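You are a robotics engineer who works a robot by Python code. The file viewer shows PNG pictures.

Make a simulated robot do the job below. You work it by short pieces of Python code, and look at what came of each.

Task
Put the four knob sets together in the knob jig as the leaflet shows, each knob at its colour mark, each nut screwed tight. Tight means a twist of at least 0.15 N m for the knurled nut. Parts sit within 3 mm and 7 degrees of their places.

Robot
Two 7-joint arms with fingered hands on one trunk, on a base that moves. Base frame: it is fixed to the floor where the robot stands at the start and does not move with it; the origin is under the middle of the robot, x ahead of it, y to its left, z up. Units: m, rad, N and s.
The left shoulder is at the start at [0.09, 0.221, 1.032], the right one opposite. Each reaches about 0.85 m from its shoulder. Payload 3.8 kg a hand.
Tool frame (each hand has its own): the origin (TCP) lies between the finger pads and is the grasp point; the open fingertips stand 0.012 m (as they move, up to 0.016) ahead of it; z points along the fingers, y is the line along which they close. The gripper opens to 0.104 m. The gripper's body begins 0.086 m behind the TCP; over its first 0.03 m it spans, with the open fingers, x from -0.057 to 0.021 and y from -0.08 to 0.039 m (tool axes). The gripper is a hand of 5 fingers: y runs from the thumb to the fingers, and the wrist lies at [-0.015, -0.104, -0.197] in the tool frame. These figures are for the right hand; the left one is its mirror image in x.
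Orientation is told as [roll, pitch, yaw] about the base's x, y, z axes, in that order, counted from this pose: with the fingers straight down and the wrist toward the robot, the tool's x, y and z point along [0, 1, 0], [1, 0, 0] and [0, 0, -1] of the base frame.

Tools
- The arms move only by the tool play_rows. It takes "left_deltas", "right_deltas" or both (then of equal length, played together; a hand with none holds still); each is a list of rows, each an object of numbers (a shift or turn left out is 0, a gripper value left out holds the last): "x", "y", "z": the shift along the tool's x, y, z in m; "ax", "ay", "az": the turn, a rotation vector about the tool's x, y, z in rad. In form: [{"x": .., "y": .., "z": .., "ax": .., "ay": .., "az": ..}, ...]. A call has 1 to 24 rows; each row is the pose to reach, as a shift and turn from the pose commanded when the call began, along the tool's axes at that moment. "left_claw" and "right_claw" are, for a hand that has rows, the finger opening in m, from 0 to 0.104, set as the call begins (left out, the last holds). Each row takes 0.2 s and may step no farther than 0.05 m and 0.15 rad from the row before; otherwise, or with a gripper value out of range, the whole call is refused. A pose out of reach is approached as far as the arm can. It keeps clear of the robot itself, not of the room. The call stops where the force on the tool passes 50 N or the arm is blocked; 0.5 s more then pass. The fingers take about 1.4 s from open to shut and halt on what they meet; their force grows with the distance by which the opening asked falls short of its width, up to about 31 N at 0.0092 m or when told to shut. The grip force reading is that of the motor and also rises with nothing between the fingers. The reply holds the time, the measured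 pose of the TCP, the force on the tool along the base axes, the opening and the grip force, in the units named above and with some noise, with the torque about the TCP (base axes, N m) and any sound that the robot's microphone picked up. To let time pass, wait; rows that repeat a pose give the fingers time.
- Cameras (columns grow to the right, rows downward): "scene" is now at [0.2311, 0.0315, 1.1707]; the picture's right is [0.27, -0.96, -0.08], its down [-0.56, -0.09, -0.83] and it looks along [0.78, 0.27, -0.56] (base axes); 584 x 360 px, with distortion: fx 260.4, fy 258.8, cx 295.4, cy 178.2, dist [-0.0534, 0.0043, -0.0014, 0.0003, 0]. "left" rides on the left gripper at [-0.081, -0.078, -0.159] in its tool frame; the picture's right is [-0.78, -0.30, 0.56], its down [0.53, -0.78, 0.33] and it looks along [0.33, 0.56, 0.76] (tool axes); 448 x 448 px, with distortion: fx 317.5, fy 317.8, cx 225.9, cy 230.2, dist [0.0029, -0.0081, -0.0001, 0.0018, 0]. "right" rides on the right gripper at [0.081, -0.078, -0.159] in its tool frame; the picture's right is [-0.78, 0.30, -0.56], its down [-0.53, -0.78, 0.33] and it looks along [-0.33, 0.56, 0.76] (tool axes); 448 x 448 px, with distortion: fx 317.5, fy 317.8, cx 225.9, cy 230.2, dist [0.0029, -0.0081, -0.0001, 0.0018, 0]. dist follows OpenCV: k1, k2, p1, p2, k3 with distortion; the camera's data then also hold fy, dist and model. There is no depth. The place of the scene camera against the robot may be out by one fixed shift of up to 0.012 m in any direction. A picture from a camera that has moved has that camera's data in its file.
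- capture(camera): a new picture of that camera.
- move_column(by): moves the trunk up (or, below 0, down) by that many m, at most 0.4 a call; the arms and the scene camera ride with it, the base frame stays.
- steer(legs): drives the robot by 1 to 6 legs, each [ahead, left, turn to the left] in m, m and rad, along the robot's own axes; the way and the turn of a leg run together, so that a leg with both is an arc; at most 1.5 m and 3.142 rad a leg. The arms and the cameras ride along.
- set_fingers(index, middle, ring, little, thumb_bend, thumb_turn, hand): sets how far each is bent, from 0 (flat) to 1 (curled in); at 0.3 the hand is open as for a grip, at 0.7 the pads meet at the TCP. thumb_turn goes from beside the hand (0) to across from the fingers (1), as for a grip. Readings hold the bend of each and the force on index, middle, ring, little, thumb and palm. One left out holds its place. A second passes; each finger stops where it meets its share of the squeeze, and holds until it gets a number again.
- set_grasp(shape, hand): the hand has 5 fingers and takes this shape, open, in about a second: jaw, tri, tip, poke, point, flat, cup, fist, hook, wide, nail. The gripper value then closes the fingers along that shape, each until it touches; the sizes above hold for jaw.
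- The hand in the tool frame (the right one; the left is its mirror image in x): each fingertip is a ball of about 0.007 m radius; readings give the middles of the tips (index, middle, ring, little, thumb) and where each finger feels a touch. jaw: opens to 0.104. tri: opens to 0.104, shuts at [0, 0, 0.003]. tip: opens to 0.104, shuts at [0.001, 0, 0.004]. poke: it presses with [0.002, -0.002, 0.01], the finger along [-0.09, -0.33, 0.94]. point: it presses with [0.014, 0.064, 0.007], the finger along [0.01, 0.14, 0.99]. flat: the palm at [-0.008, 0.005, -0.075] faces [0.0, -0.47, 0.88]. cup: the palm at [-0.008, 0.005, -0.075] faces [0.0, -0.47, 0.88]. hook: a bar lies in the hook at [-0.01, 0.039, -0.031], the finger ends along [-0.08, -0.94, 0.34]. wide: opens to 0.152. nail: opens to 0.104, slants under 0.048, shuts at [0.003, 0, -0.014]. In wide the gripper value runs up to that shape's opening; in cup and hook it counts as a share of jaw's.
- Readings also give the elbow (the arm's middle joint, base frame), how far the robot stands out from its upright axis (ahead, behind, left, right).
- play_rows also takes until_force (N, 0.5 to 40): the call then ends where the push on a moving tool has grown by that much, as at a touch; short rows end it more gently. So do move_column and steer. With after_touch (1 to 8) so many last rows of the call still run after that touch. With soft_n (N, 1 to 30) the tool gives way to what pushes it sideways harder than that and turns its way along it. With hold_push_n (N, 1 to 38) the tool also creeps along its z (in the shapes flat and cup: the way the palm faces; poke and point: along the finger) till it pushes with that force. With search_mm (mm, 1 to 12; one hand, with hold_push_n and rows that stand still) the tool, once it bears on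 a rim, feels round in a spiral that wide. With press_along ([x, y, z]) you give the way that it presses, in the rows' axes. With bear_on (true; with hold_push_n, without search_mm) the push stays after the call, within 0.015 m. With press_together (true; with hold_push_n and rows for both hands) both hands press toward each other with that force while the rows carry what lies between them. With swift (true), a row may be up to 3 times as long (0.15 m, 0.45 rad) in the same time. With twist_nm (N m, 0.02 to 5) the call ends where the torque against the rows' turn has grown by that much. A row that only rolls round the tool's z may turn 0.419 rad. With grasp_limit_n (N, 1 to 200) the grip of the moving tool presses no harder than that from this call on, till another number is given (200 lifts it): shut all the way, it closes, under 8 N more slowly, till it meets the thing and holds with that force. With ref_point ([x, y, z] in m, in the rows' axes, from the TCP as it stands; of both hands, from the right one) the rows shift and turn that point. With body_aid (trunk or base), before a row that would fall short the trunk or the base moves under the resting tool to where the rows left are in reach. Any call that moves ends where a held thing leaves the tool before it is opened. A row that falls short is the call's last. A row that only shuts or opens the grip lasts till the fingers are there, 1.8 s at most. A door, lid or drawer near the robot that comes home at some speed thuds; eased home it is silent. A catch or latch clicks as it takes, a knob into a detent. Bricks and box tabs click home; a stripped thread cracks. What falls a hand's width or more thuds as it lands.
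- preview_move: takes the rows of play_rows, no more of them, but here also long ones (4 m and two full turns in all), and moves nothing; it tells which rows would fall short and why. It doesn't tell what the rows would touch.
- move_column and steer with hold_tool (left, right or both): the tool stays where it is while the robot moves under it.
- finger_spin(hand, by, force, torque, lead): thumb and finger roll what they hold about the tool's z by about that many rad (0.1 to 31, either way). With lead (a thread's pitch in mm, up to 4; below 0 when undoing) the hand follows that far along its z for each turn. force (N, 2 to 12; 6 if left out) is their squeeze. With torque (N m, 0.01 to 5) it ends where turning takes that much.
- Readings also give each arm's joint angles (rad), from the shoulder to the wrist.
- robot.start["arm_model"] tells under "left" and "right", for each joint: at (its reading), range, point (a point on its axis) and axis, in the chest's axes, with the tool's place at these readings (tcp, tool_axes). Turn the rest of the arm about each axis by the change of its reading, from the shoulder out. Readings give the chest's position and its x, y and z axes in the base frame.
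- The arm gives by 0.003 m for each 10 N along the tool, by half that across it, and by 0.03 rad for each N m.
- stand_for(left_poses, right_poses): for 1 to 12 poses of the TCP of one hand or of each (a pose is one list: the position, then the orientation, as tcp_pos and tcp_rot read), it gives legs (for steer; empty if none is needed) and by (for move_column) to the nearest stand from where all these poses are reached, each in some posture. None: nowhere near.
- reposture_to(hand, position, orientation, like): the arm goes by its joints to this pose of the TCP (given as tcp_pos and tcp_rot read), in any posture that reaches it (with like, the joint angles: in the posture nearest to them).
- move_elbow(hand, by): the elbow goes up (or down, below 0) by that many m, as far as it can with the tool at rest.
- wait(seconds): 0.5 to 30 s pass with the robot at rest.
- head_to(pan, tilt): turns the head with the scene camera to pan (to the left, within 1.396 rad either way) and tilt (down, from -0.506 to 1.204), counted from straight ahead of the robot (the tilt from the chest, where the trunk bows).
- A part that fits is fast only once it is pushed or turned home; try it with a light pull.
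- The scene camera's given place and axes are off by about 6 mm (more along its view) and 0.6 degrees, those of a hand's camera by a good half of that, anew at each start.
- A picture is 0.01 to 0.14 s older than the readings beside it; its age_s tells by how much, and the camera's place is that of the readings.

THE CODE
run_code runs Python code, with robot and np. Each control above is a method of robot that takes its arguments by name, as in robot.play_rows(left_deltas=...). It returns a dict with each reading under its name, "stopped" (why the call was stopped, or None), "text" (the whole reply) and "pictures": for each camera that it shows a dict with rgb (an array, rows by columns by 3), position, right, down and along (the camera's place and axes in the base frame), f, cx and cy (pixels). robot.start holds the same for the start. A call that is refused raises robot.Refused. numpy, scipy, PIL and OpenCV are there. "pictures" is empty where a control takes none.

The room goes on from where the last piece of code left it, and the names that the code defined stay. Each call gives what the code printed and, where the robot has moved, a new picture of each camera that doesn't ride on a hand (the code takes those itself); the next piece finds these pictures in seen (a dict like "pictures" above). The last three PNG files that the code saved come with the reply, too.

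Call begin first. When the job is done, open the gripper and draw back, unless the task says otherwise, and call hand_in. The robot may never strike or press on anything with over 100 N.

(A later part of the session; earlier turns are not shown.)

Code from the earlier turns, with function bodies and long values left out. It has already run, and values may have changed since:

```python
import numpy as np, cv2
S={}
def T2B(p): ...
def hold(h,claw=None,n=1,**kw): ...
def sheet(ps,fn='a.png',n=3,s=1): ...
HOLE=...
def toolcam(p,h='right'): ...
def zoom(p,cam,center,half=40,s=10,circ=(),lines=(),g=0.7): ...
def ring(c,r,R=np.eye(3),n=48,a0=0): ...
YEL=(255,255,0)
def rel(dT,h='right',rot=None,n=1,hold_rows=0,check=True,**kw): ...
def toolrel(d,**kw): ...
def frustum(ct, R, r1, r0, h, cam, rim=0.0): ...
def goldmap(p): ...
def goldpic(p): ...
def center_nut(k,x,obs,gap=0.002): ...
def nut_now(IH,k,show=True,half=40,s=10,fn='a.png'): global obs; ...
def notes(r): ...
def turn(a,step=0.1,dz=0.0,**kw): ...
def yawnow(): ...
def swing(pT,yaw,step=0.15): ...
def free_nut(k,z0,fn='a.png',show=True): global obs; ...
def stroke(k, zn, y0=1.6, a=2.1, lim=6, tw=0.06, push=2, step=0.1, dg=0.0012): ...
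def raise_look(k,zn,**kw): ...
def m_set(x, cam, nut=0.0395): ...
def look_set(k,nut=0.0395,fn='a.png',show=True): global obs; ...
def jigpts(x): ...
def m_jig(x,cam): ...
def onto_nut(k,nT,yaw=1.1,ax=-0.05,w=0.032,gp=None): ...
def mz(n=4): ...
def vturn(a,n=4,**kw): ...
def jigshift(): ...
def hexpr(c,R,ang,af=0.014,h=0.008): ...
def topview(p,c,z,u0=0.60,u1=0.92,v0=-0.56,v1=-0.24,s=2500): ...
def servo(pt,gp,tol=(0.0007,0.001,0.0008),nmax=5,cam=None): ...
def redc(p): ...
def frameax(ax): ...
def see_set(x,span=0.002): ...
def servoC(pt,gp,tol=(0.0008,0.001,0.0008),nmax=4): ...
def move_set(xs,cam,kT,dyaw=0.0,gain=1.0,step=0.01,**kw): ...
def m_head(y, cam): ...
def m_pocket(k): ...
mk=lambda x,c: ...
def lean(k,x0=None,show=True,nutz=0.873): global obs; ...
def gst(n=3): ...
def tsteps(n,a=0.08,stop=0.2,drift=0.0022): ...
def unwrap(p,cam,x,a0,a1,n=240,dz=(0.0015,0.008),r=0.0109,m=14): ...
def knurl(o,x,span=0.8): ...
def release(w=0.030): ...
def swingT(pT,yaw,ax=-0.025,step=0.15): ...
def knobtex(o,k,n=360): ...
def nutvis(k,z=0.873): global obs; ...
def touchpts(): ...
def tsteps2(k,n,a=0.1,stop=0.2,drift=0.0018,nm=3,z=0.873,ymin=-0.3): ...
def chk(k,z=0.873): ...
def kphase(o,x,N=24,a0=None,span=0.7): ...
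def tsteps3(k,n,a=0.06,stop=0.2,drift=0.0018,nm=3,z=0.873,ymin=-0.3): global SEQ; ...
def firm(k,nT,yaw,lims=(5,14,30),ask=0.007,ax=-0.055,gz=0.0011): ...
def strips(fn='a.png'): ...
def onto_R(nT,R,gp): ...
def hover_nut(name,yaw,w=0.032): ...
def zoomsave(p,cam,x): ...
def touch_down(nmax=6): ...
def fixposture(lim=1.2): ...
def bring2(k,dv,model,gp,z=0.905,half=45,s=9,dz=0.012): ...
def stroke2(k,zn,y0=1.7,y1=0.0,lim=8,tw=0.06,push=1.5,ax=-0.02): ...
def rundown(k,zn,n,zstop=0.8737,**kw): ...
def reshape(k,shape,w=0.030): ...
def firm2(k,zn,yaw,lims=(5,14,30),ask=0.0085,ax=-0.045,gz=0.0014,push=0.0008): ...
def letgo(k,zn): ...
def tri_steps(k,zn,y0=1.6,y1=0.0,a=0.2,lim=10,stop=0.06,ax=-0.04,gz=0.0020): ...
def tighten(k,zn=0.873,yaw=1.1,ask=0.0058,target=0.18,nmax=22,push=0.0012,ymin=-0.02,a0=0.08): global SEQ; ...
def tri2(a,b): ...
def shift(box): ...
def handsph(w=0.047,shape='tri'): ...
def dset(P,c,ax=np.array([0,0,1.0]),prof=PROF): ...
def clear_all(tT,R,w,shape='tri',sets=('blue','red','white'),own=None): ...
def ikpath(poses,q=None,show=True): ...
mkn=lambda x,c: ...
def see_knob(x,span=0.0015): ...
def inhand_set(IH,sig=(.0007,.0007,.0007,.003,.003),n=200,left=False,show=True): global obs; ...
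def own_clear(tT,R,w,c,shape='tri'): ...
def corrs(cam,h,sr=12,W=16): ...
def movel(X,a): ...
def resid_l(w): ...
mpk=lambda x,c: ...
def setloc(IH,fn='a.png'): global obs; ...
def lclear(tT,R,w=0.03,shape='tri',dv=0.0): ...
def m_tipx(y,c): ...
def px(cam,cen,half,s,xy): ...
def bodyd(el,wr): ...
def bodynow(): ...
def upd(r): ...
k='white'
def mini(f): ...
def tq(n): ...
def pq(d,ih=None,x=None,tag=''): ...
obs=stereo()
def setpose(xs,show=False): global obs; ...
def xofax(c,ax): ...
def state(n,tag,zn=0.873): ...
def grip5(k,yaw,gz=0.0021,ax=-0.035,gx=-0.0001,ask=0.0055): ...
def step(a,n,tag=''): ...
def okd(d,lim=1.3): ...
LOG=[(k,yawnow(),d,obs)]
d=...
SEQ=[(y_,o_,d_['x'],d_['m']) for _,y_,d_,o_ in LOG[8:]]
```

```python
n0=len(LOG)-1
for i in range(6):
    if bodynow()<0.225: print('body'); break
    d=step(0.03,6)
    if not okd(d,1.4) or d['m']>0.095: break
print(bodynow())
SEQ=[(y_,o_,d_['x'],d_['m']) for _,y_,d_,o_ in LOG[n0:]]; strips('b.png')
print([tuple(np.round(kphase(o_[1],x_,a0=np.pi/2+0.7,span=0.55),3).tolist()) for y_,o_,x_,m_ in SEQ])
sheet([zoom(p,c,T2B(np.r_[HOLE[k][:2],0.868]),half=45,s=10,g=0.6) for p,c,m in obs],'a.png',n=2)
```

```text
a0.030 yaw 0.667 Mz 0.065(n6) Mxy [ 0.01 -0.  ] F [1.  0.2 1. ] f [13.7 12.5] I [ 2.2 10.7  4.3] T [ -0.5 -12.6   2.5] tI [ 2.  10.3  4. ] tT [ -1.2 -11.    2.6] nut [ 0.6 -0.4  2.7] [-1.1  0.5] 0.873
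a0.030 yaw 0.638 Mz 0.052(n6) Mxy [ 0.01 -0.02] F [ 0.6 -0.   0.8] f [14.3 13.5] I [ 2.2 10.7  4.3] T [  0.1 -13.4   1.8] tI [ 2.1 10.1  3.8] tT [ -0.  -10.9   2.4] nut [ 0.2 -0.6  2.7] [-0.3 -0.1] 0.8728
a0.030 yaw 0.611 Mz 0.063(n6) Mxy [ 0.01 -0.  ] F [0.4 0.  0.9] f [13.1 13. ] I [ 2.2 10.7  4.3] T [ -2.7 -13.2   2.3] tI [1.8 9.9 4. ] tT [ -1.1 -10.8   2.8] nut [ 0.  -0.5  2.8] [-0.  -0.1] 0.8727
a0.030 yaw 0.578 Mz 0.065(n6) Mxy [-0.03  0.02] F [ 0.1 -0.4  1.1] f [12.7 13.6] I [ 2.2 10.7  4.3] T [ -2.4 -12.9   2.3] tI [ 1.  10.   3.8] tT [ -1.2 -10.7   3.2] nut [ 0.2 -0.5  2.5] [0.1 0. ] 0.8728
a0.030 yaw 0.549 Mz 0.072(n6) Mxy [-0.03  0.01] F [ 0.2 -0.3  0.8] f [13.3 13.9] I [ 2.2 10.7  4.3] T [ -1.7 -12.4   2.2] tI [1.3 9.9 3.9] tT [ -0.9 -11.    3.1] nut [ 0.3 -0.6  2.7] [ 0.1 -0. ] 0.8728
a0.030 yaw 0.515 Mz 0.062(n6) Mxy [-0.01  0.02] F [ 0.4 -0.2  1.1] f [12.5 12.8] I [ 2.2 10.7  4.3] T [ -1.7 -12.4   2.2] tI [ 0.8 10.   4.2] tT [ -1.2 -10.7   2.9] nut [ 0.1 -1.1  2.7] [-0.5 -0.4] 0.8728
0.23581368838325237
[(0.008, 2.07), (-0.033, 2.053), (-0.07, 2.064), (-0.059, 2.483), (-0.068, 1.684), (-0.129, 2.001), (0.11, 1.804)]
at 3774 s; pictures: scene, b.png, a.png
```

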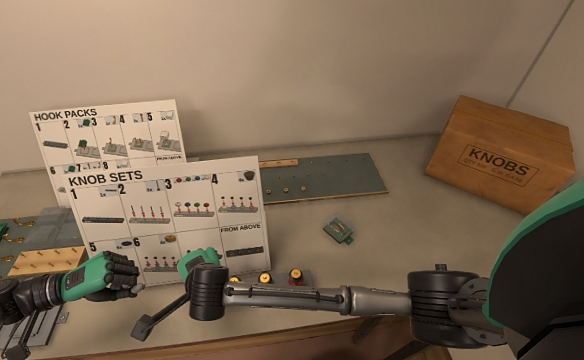

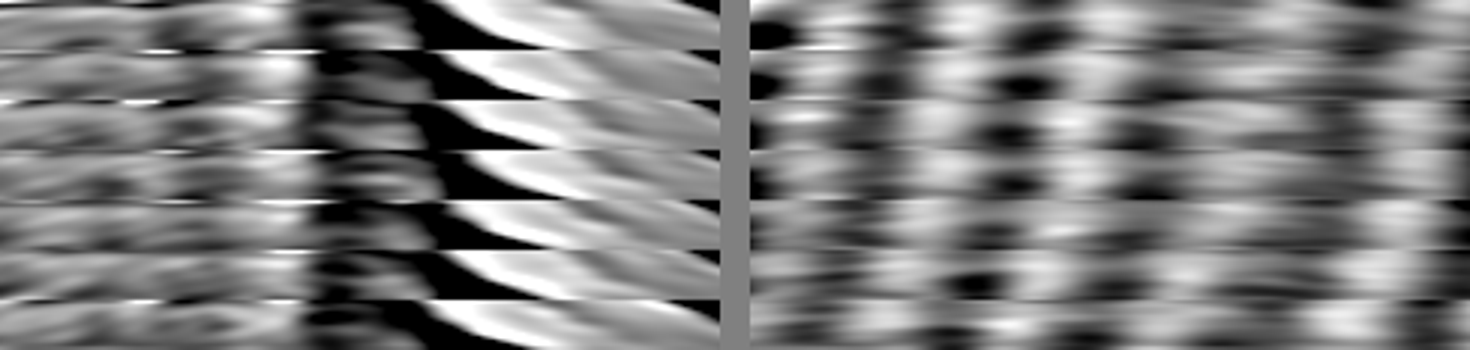

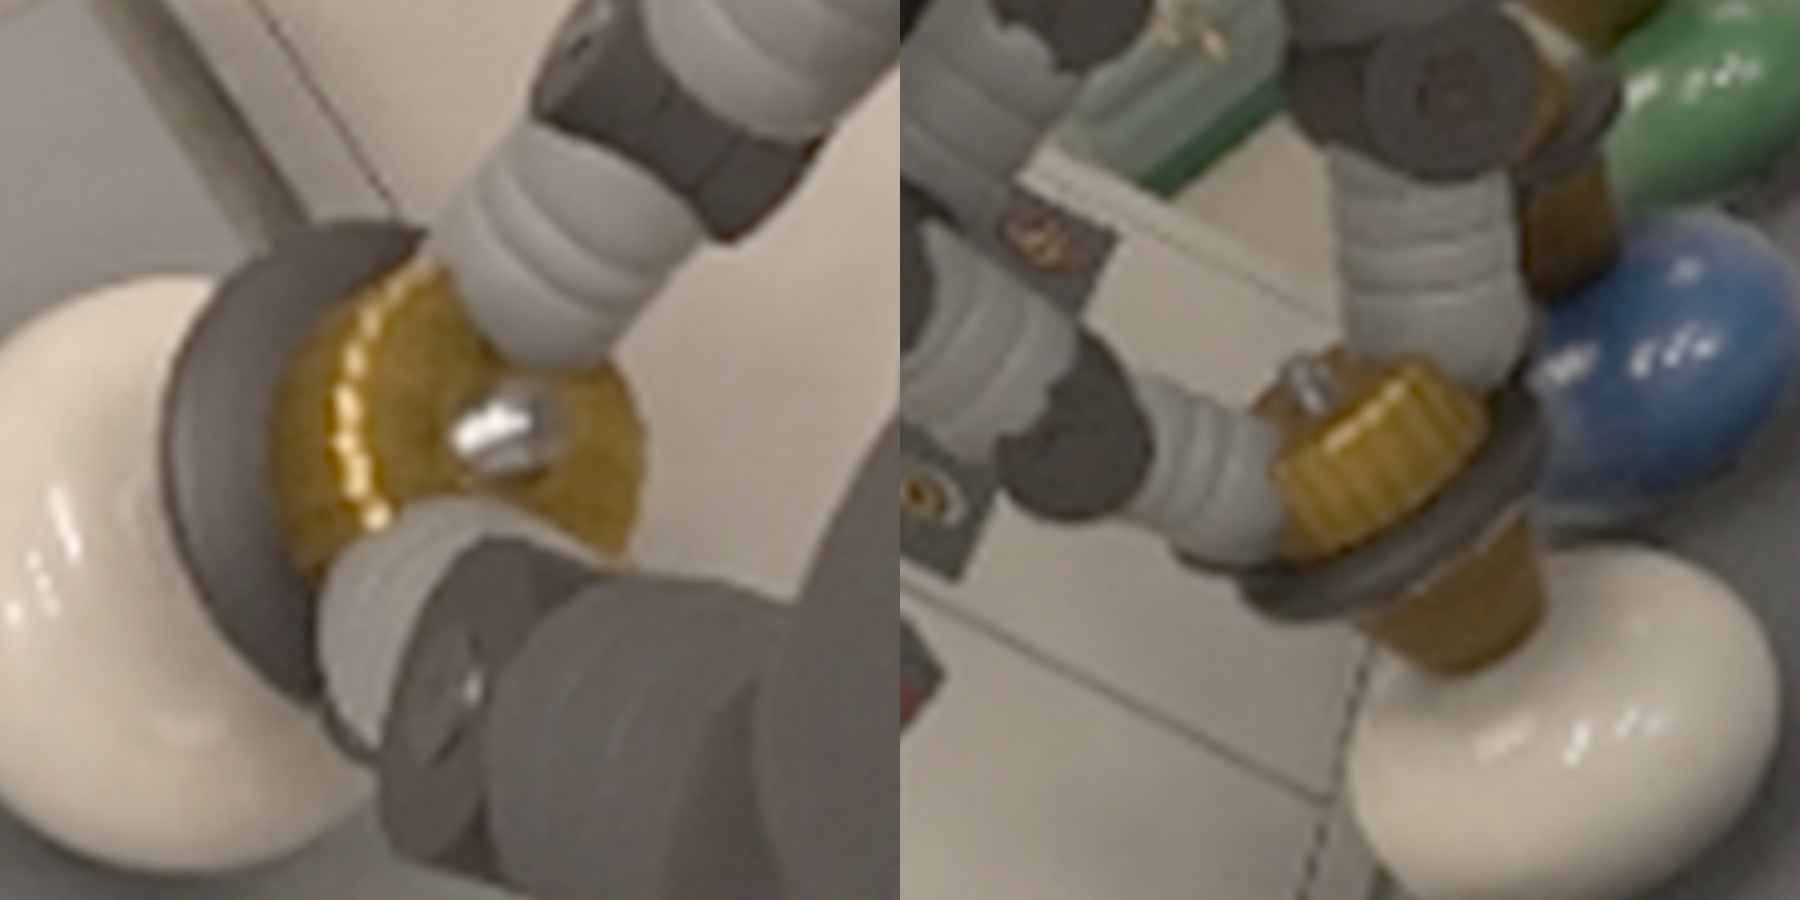

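```python
x,ih=letgo(k,0.873)
d=grip5(k,1.45,gz=0.0019,ax=-0.05,gx=0.0001,ask=0.0055)
if abs(d['ih'][0]-0.2)<0.8:
    hold('right',None,n=1,grasp_limit_n=10); d=state(2,'10N'); print(d['w'])
    hold('right',None,n=1,grasp_limit_n=14); d=state(3,'14N'); print(d['w'])
sheet([zoom(p,c,T2B(np.r_[HOLE[k][:2],0.868]),half=45,s=10,g=0.6) for p,c,m in obs],'a.png',n=2)
```

```text
yaw 0.513 M [-0.015 -0.005  0.015] F [ 0.3 -0.2 -0. ] w 0.0289 f 0.0 0.1 0.1 I [ 0.1 22.3  4.2] T [ -0.4 -22.6   3. ] 
    nut in tool [ 0.1 -0.6  2.1] off [-0.1 -0.1] 0.8732 0.133
nut - wanted, tool mm [ 0.2 -0.3 -0.4] 2
5N yaw 1.455 Mz -0.013(n6) Mxy [0. 0.] F [-0.  -0.2  0. ] f [4.5 4.9] I [ 0.  15.9  3. ] T [  0.1 -15.7   3.4] tI [ 1.  11.   4.2] tT [ -0.  -10.7   4. ] nut [0.6 0.2 1.9] [0.1 0.6] 0.8725
10N yaw 1.455 Mz -0.015(n2) Mxy [-0.    0.04] F [ 0.  -0.4 -0.2] f [8.2 8.8] I [ 0.  14.9  4.4] T [  0.  -16.5   2.8] tI [ 0.2 10.7  3.6] tT [-0.  -9.6  2.9] nut [0.4 0.3 1.8] [0.3 0.6] 0.8726
0.0175
14N yaw 1.455 Mz 0.007(n3) Mxy [-0.02  0.  ] F [ 0.1 -0.3  0.1] f [12.8 13.4] I [ 0.  14.9  4.4] T [ -0.3 -14.5   2. ] tI [-0.3 11.1  3. ] tT [  0.  -10.8   3.1] nut [0.3 0.3 1.6] [0.4 0.5] 0.8726
0.0176
at 3794 s; pictures: scene, a.png
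```

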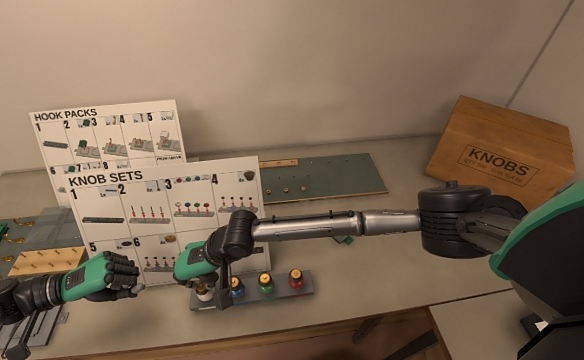

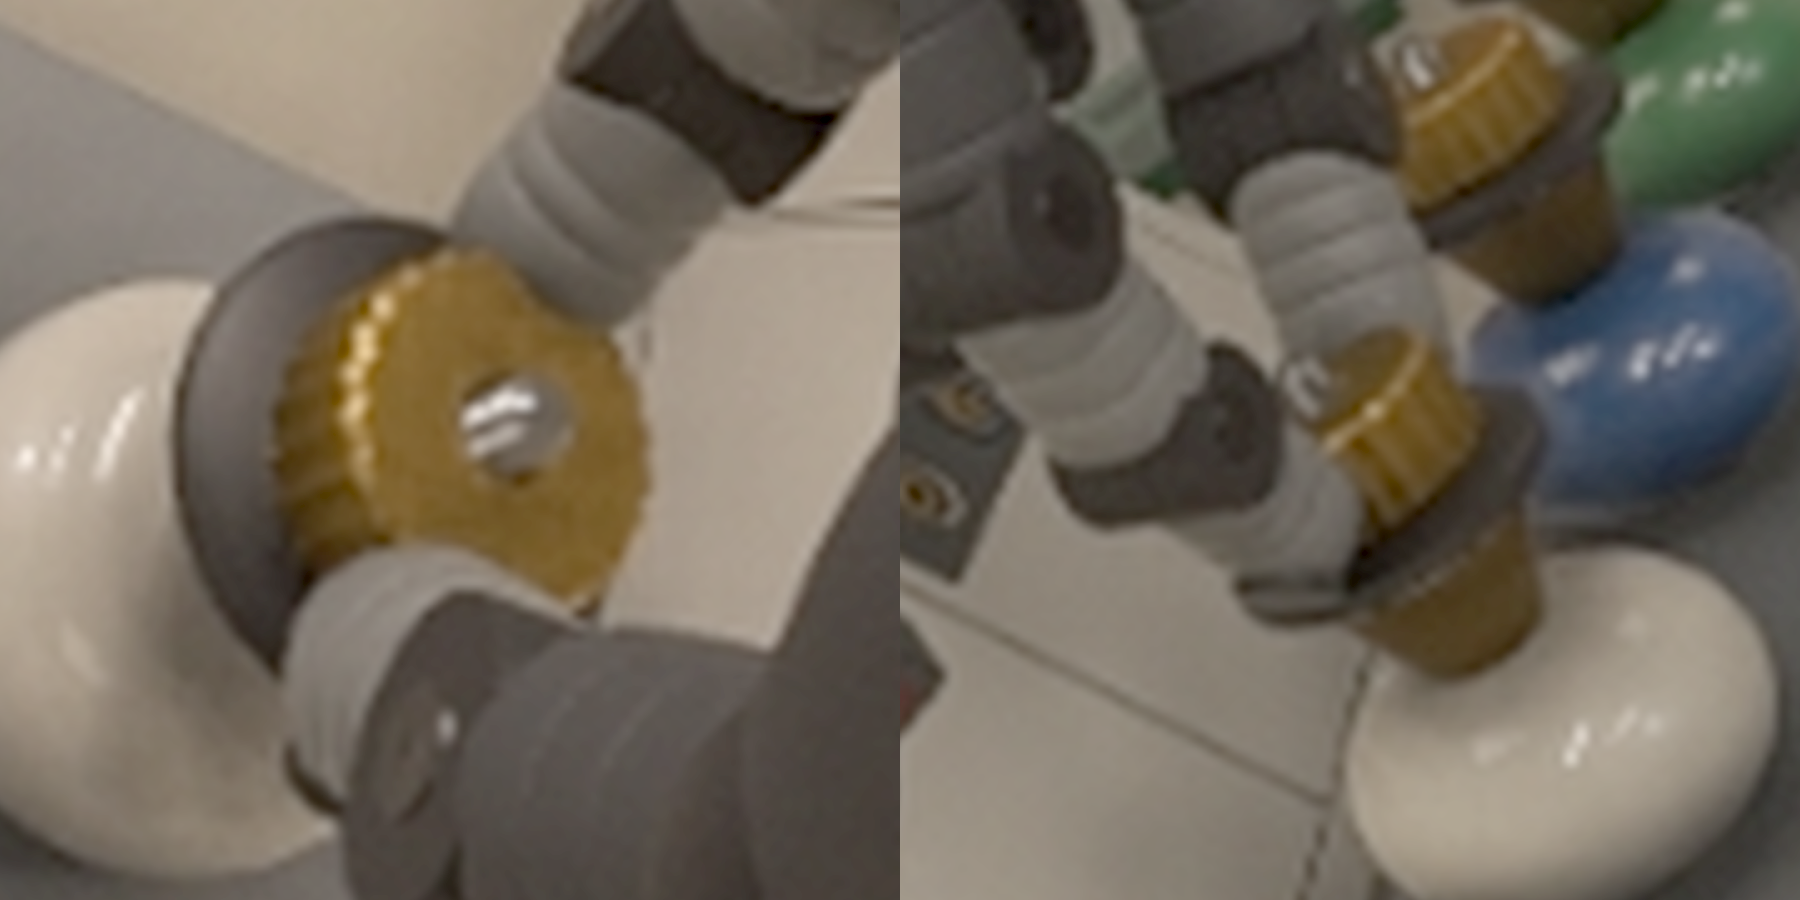

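```python
rel([0,0,-0.0005],n=2); d=state(3,'push'); LOG=[(k,yawnow(),d,obs)]
for i in range(16):
    if bodynow()<0.225 or yawnow()<0.6: print('range'); break
    d=step(0.06 if d['m']<0.04 else 0.035,5)
    if not okd(d,1.2): print('drift'); break
    if d['m']>0.078:
        d2=tq(8); print('   confirm %.3f'%d2['m']); d['m']=(5*d['m']+8*d2['m'])/13
        if d['m']>0.078: break
print(S['right_width'])
sheet([zoom(p,c,T2B(np.r_[HOLE[k][:2],0.868]),half=45,s=10,g=0.6) for p,c,m in obs],'a.png',n=2)
```

```text
push yaw 1.455 Mz 0.017(n3) Mxy [-0.02 -0.  ] F [ 0.2 -0.2 -0.4] f [12.8 13.4] I [ 0.  14.9  4.4] T [ -0.3 -14.5   2. ] tI [ 0.1 11.3  2.8] tT [  0.3 -10.9   3.1] nut [0.3 0.3 1.6] [0.4 0.5] 0.8727
a0.060 yaw 1.398 Mz 0.026(n5) Mxy [-0.02 -0.01] F [ 0.3 -0.5  0.6] f [13.  14.2] I [ 0.  14.9  4.4] T [ -0.4 -14.8   3.2] tI [-0.2 11.   3.1] tT [ -0.2 -11.1   2.9] nut [0.7 0.4 1.4] [-0.2  0.7] 0.8727
a0.060 yaw 1.335 Mz 0.042(n5) Mxy [-0.02  0.  ] F [ 0.  -1.   0.8] f [13.1 14.8] I [ 0.  14.9  4.4] T [ -0.2 -14.7   3.2] tI [-0.  10.9  3.1] tT [ -0.2 -11.1   2.9] nut [0.4 0.2 1.3] [0.3 0.4] 0.8727
a0.035 yaw 1.302 Mz 0.054(n5) Mxy [-0.01  0.  ] F [-0.1 -0.5  0. ] f [12.8 13.6] I [ 0.  14.9  4.4] T [ -0.2 -14.7   3.2] tI [ 0.  10.8  2.5] tT [ -0.1 -10.9   2.9] nut [0.7 0.2 1.6] [0.3 0.2] 0.8729
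a0.035 yaw 1.267 Mz 0.072(n5) Mxy [-0.01  0.01] F [-0.4 -0.4  0. ] f [12.8 13.4] I [ 0.  14.9  4.4] T [  0.8 -16.5   3.3] tI [-0.2 10.9  3.1] tT [ -0.1 -10.9   2.9] nut [1.1 0.1 1.3] [0.1 0.2] 0.8734
a0.035 yaw 1.231 Mz 0.078(n5) Mxy [-0.02 -0.01] F [ 0.2 -0.4 -0. ] f [13.  13.4] I [ 0.  14.9  4.4] T [  0.9 -15.    2.2] tI [-0.1 11.   3.1] tT [  0.2 -10.2   2.9] nut [0.6 0.  1.5] [0.2 0.1] 0.8733
   confirm 0.073
a0.035 yaw 1.194 Mz 0.092(n5) Mxy [-0.01 -0.01] F [ 0.  -0.5  0. ] f [13.1 13.7] I [ 0.5 14.7  3.8] T [  0.9 -15.1   2.7] tI [ 0.9 11.1  2.9] tT [ 0.4 -9.8  2.9] nut [ 1.  -0.1  1.5] [ 0.  -0.1] 0.8733
   confirm 0.080
0.0167
at 3827 s; pictures: scene, a.png
```

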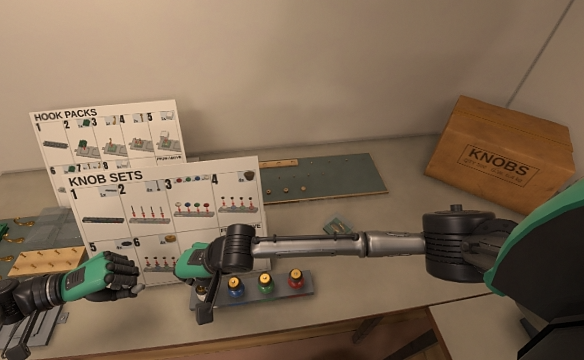

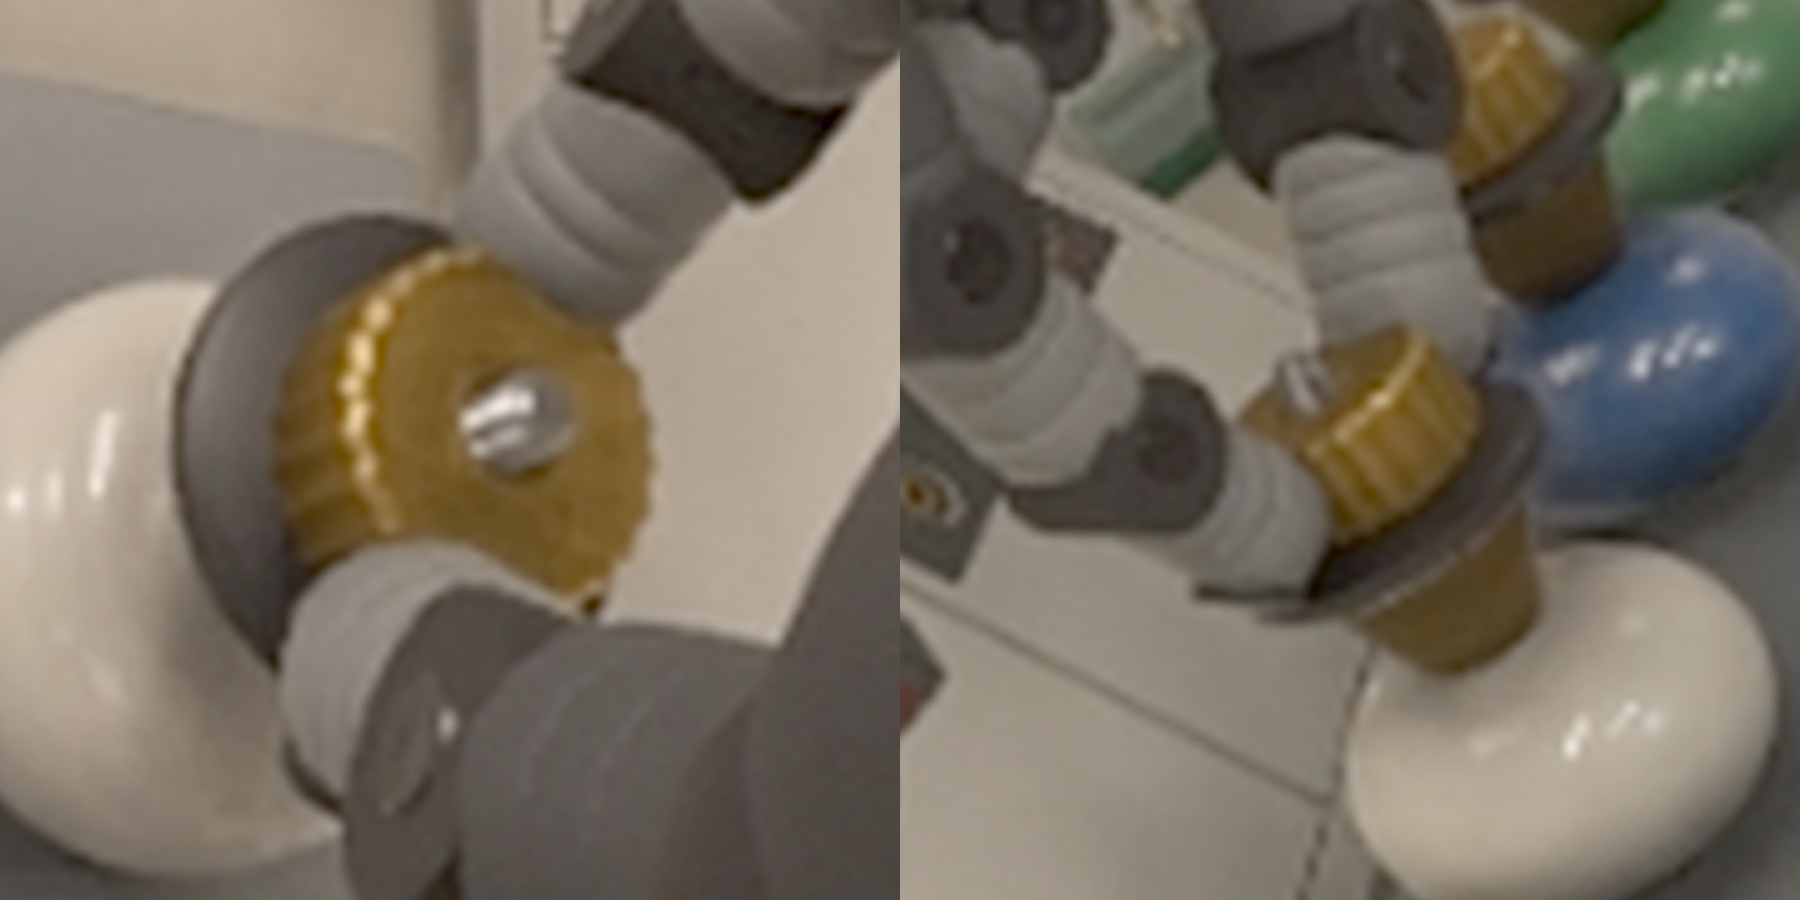

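```python
for lim in (18,22,26,31):
    hold('right',None,n=1,grasp_limit_n=lim); d=state(3,'%dN'%lim); print('   w',d['w'],S['right_finger_force'])
    if not okd(d,1.0) or d['w']<0.0135: break
sheet([zoom(p,c,T2B(np.r_[HOLE[k][:2],0.868]),half=45,s=10,g=0.6) for p,c,m in obs],'a.png',n=2)
```

```text
18N yaw 1.194 Mz 0.100(n3) Mxy [0.   0.02] F [-0.2 -0.4  0.1] f [16.5 17.1] I [-0.9 15.3  4.4] T [  0.9 -15.2   3.1] tI [ 0.1 11.1  4.2] tT [  1.1 -10.    3. ] nut [1.  0.5 1.6] [0.2 0.5] 0.873
   w 0.0157 17.8
22N yaw 1.195 Mz 0.037(n3) Mxy [ 0.02 -0.01] F [ 0.5 -0.2  0.1] f [19.7 20. ] I [ 2.5 14.4  3.6] T [  0.5 -14.3   3.5] tI [ 1.1 11.   4. ] tT [  0.3 -10.3   3.2] nut [1.7 0.4 1.5] [-0.9  0.7] 0.8732
   w 0.0153 22.2
at 3832 s; pictures: scene, a.png
```

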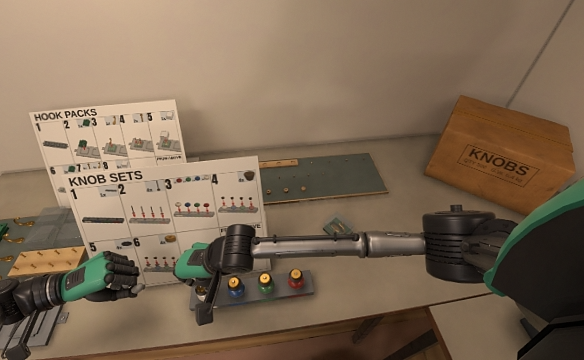

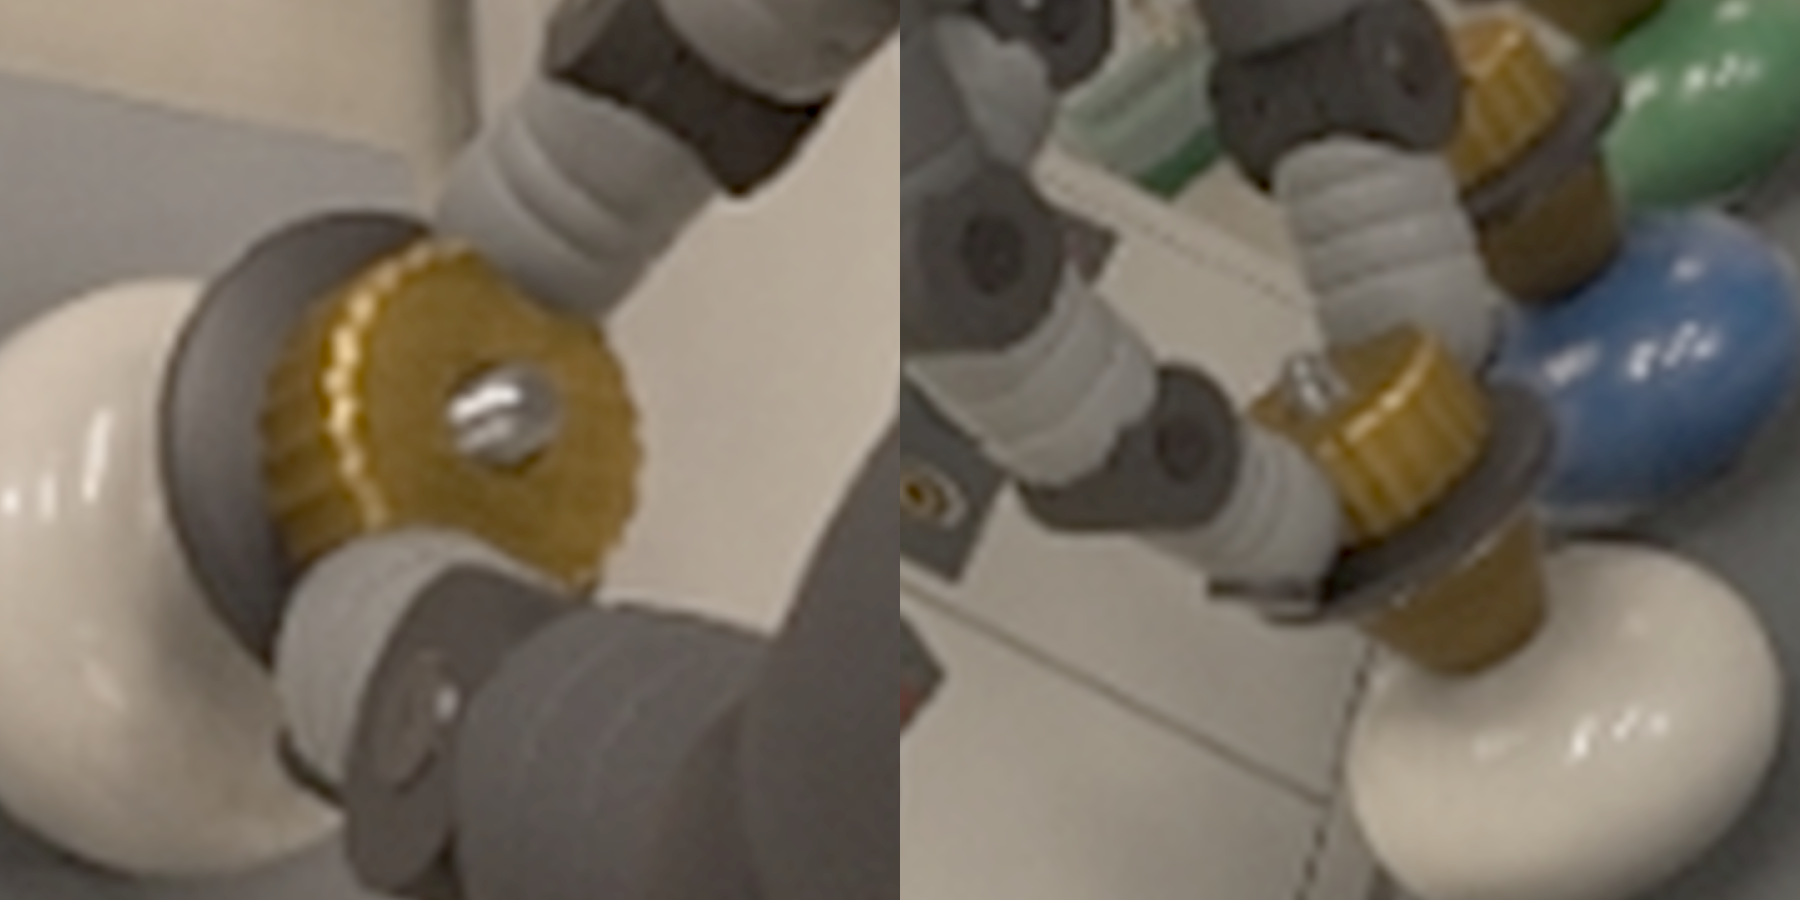

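```python
rel([0.0008,-0.0005,-0.0009],n=3); d=state(5,'recentred'); print(d['w'])
if d['F'][2]<1.2:
    rel([0,0,-0.0005],n=2); d=state(5,'push'); print(d['w'])
sheet([zoom(p,c,T2B(np.r_[HOLE[k][:2],0.868]),half=45,s=10,g=0.6) for p,c,m in obs],'a.png',n=2)
```

```text
recentred yaw 1.195 Mz 0.058(n5) Mxy [-0.02 -0.01] F [ 0.7 -0.3  0.1] f [20.  20.3] I [ 2.5 14.4  3.6] T [  0.8 -15.2   2.8] tI [ 1.8 10.6  4. ] tT [ 1.3 -9.9  3. ] nut [1.6 0.5 1.8] [-0.4  0.7] 0.8727
0.0153
push yaw 1.195 Mz 0.064(n5) Mxy [-0.   -0.01] F [ 0.6 -0.4  0.9] f [20.  20.1] I [ 2.5 14.4  3.6] T [  2.4 -15.3   3.3] tI [ 2.3 11.3  3.7] tT [ 2.  -9.9  3. ] nut [1.8 0.3 1.8] [-0.3  0.5] 0.8727
0.0155
at 3840 s; pictures: scene, a.png
```

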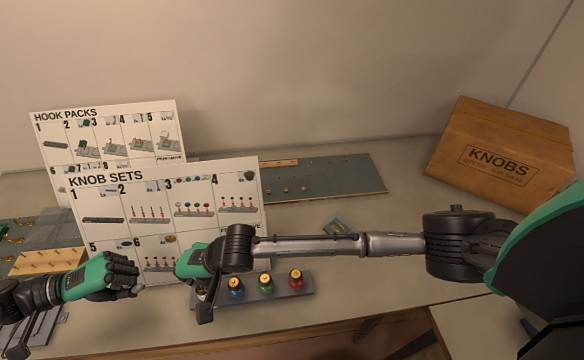

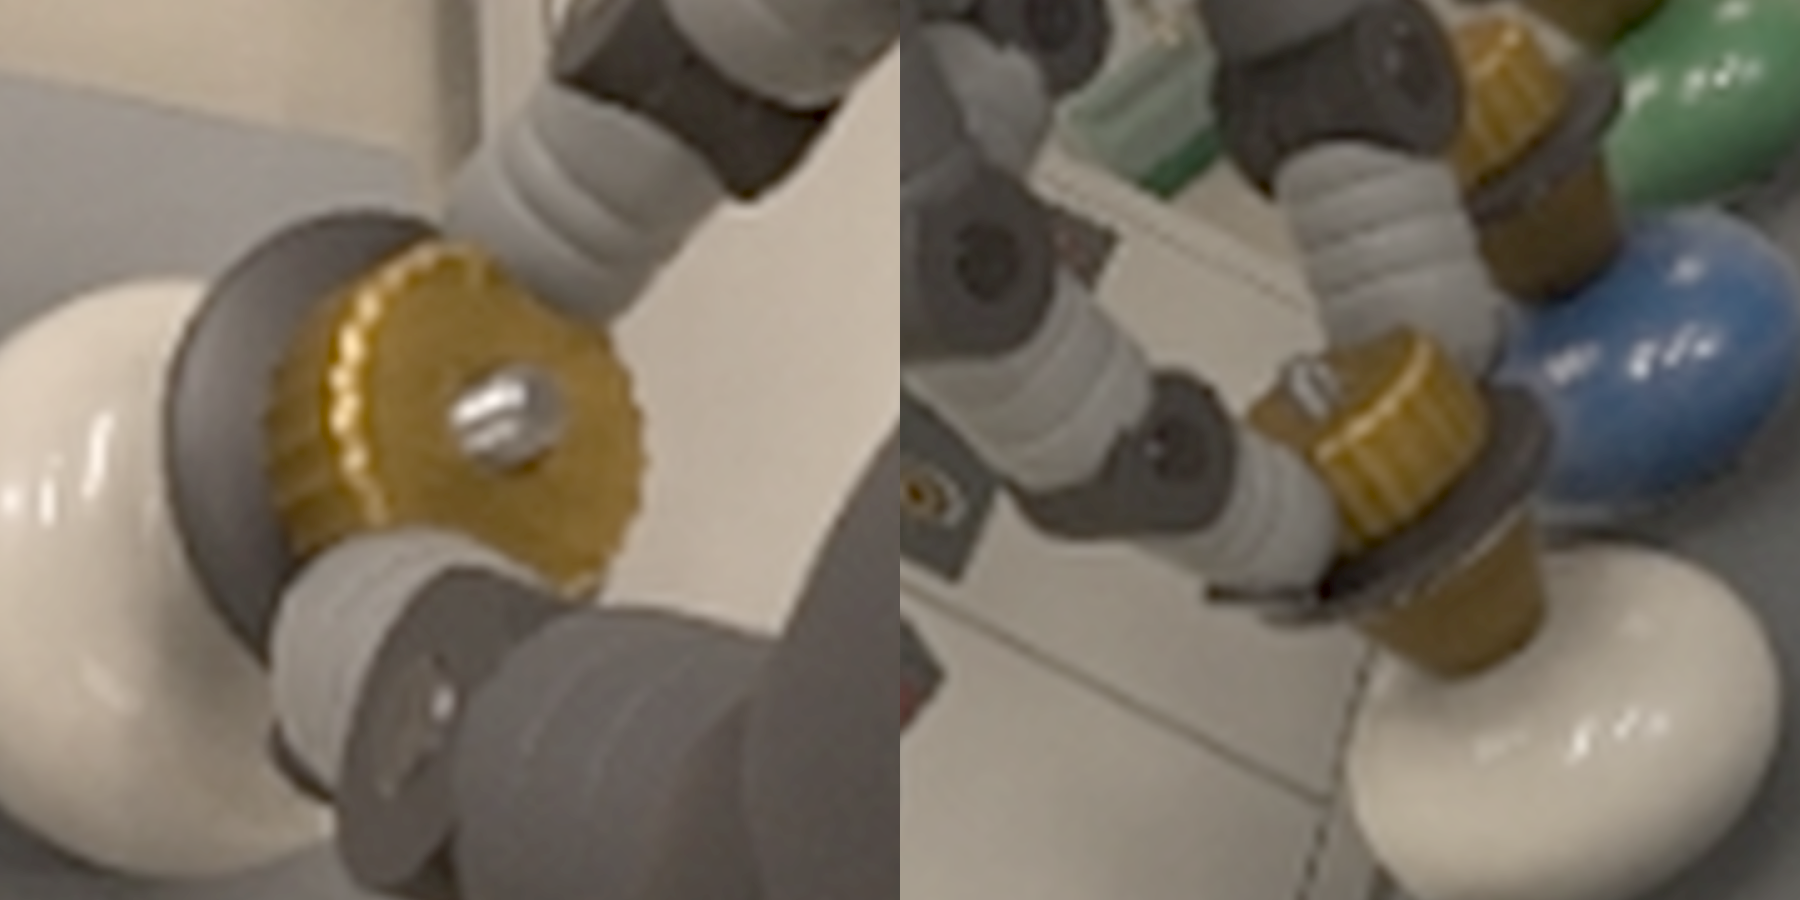

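```python
def ok2(d,xmax=3.0,relmax=1.3):
    tm=np.nanmean(d['tp'][:,0]); return abs(d['ih'][0])<xmax and abs(d['ih'][0]+0.3-tm)<relmax and min(d['fl'])>0.7*max(d['f']) and min(d['fl'])>8 and d['sc']>0.06
for lim in (25,28,31):
    hold('right',None,n=1,grasp_limit_n=lim); d=state(4,'%dN'%lim); print('   w',d['w'],S['right_finger_force'])
    if not ok2(d,2.6) or d['w']<0.0135: break
sheet([zoom(p,c,T2B(np.r_[HOLE[k][:2],0.868]),half=45,s=10,g=0.6) for p,c,m in obs],'a.png',n=2)
```

```text
25N yaw 1.194 Mz 0.058(n4) Mxy [-0.02 -0.  ] F [ 0.3 -0.9  0.9] f [22.6 23.2] I [ 0.2 14.8  4. ] T [  1.9 -15.2   3.3] tI [ 0.8 11.1  3.7] tT [  1.6 -10.    2.9] nut [1.2 0.4 1.3] [0.2 0.2] 0.8729
   w 0.0146 24.9
28N yaw 1.194 Mz 0.028(n4) Mxy [-0.02 -0.02] F [-0.1 -0.4  0.8] f [26.2 26.6] I [ 1.  15.5  4.2] T [  0.5 -14.6   2.5] tI [ 0.7 11.2  4.1] tT [  1.  -10.4   3. ] nut [1.  0.5 1.4] [0.5 0.4] 0.8728
   w 0.0146 27.3
31N yaw 1.195 Mz 0.062(n4) Mxy [-0.04 -0.  ] F [-0.1 -0.6  0.8] f [28.  28.6] I [-0.4 15.1  3.9] T [  0.5 -13.7   1.6] tI [-0.1 11.2  4.2] tT [  0.8 -10.3   2.9] nut [1.2 0.6 1.2] [0.3 0.4] 0.873
   w 0.0144 29.9
at 3849 s; pictures: scene, a.png
```

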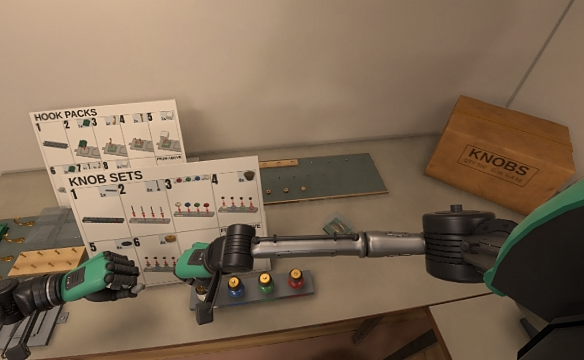

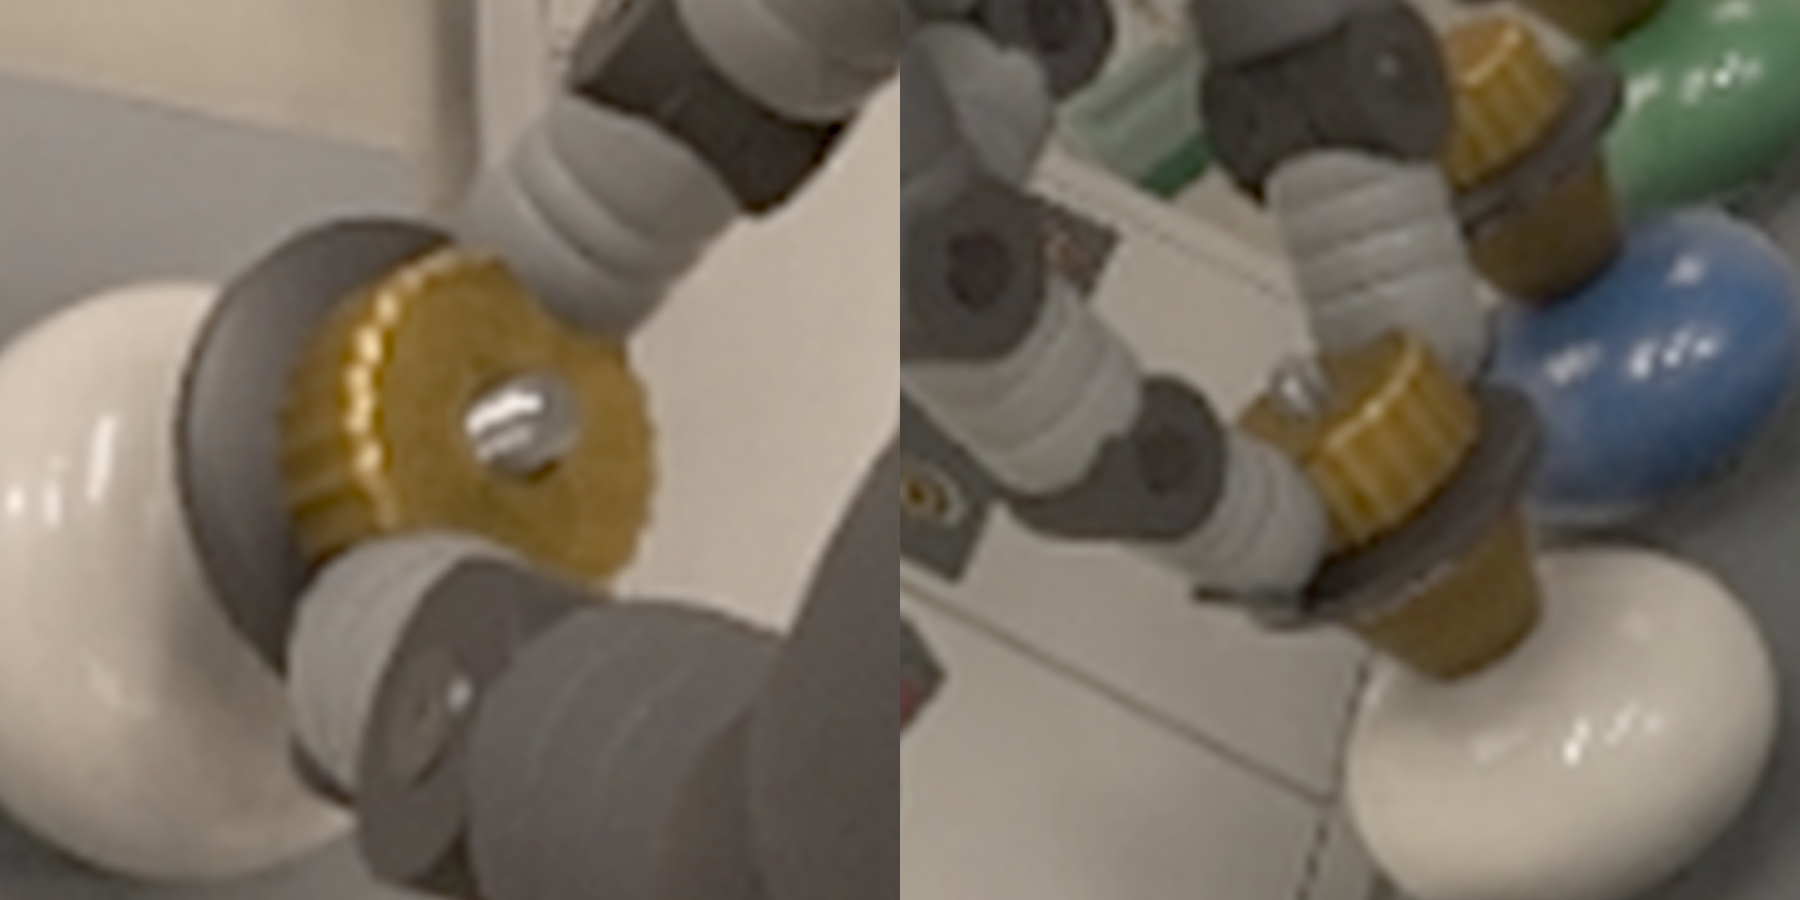

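```python
def centre_open(gx=-0.35,gy=0.0,gz=1.5,tol=(0.25,0.6,0.3),nmax=10):
    for i in range(nmax):
        ihs=[nutvis(k)[1]*1000 for _ in range(2)]; e=np.mean(ihs,0)-[gx,gy,gz]
        if (np.abs(e)<tol).all(): break
        r=toolrel(e*0.7/1000,n=2,until_force=3)
        if r['stopped']: raise Exception('touch')
    print('open: nut in tool',np.round(np.mean(ihs,0),2),'tries',i); return e
x,ih=letgo(k,0.873)
e=centre_open()
hold('right',0.005,n=3,grasp_limit_n=5); d=state(8,'5N'); print(d['w'])
sheet([zoom(p,c,T2B(np.r_[HOLE[k][:2],0.868]),half=45,s=10,g=0.6) for p,c,m in obs],'a.png',n=2)
```

```text
yaw 1.195 M [-0.01   0.005  0.005] F [ 0.1 -0.2 -0. ] w 0.0314 f 0.1 0.0 0.1 I [-0.1 22.4  4.2] T [  0.6 -22.4   2.8] 
    nut in tool [ 1.4 -0.2  0.8] off [ 0.  -0.1] 0.8731 0.133
open: nut in tool [-0.19  0.17  1.38] tries 6
5N yaw 1.195 Mz 0.004(n8) Mxy [0.01 0.  ] F [0.1 0.1 0.1] f [4.6 4.6] I [ 1.3 14.3  4. ] T [ -0.2 -15.4   2.2] tI [ 0.1 10.5  3.9] tT [  0.2 -10.3   2.9] nut [-0.4 -0.1  1.5] [-0.1 -0.2] 0.873
0.0171
at 3870 s; pictures: scene, a.png
```

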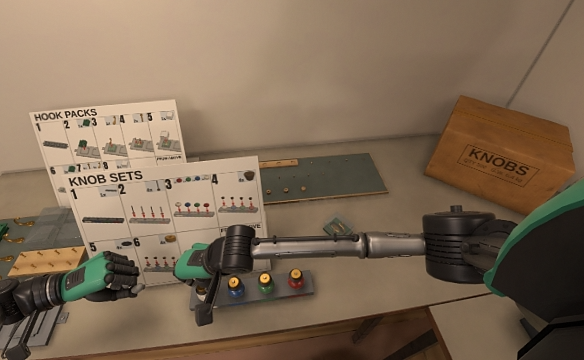

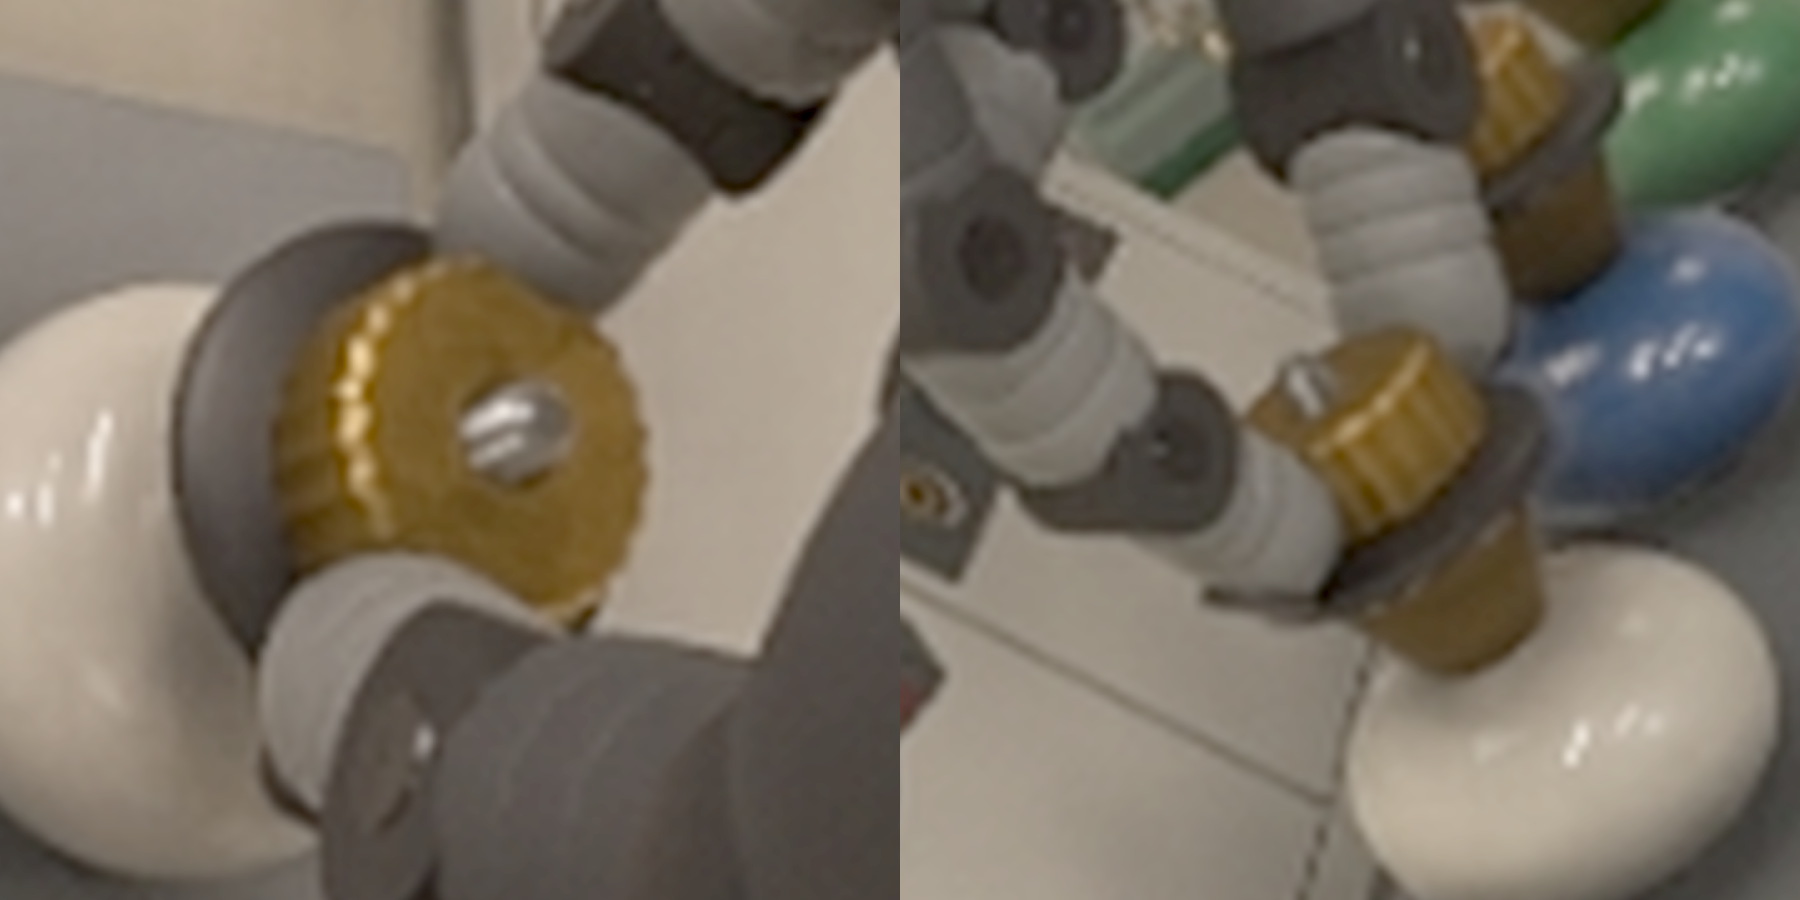

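```python
def ballpic(o,I,T,nut,half=40,s=11):
    p=o[0]; tc=toolcam(p); c=np.array([0,0,0.003])
    R=np.diag([1,-1,-1.0]); n=np.array(nut)/1000
    return zoom(p,tc,c,half=half,s=s,circ=[(np.array(I)/1000,0.007,(0,255,255)),(np.array(T)/1000,0.007,(0,255,255))],lines=[(L,YEL) for L in frustum(n,R,0.0109,0.0109,0.0084,tc)+[ring(n,0.003,R,n=20)]],g=0.6)
im1=ballpic(obs[0],[0.2,15.0,4.0],[0,-15.2,2.8],d['ih'])
hold('right',0.030,n=1,grasp_limit_n=200); x,ih,sc=nutvis(k)
im2=ballpic(obs[0],[0.1,22.4,4.1],[-0.1,-22.7,2.9],ih*1000)
sheet([im1,im2],'a.png',n=2); print(ih*1000)
```

```text
[-0.1055  0.1278  1.3303]
at 3872 s; pictures: scene, a.png
```

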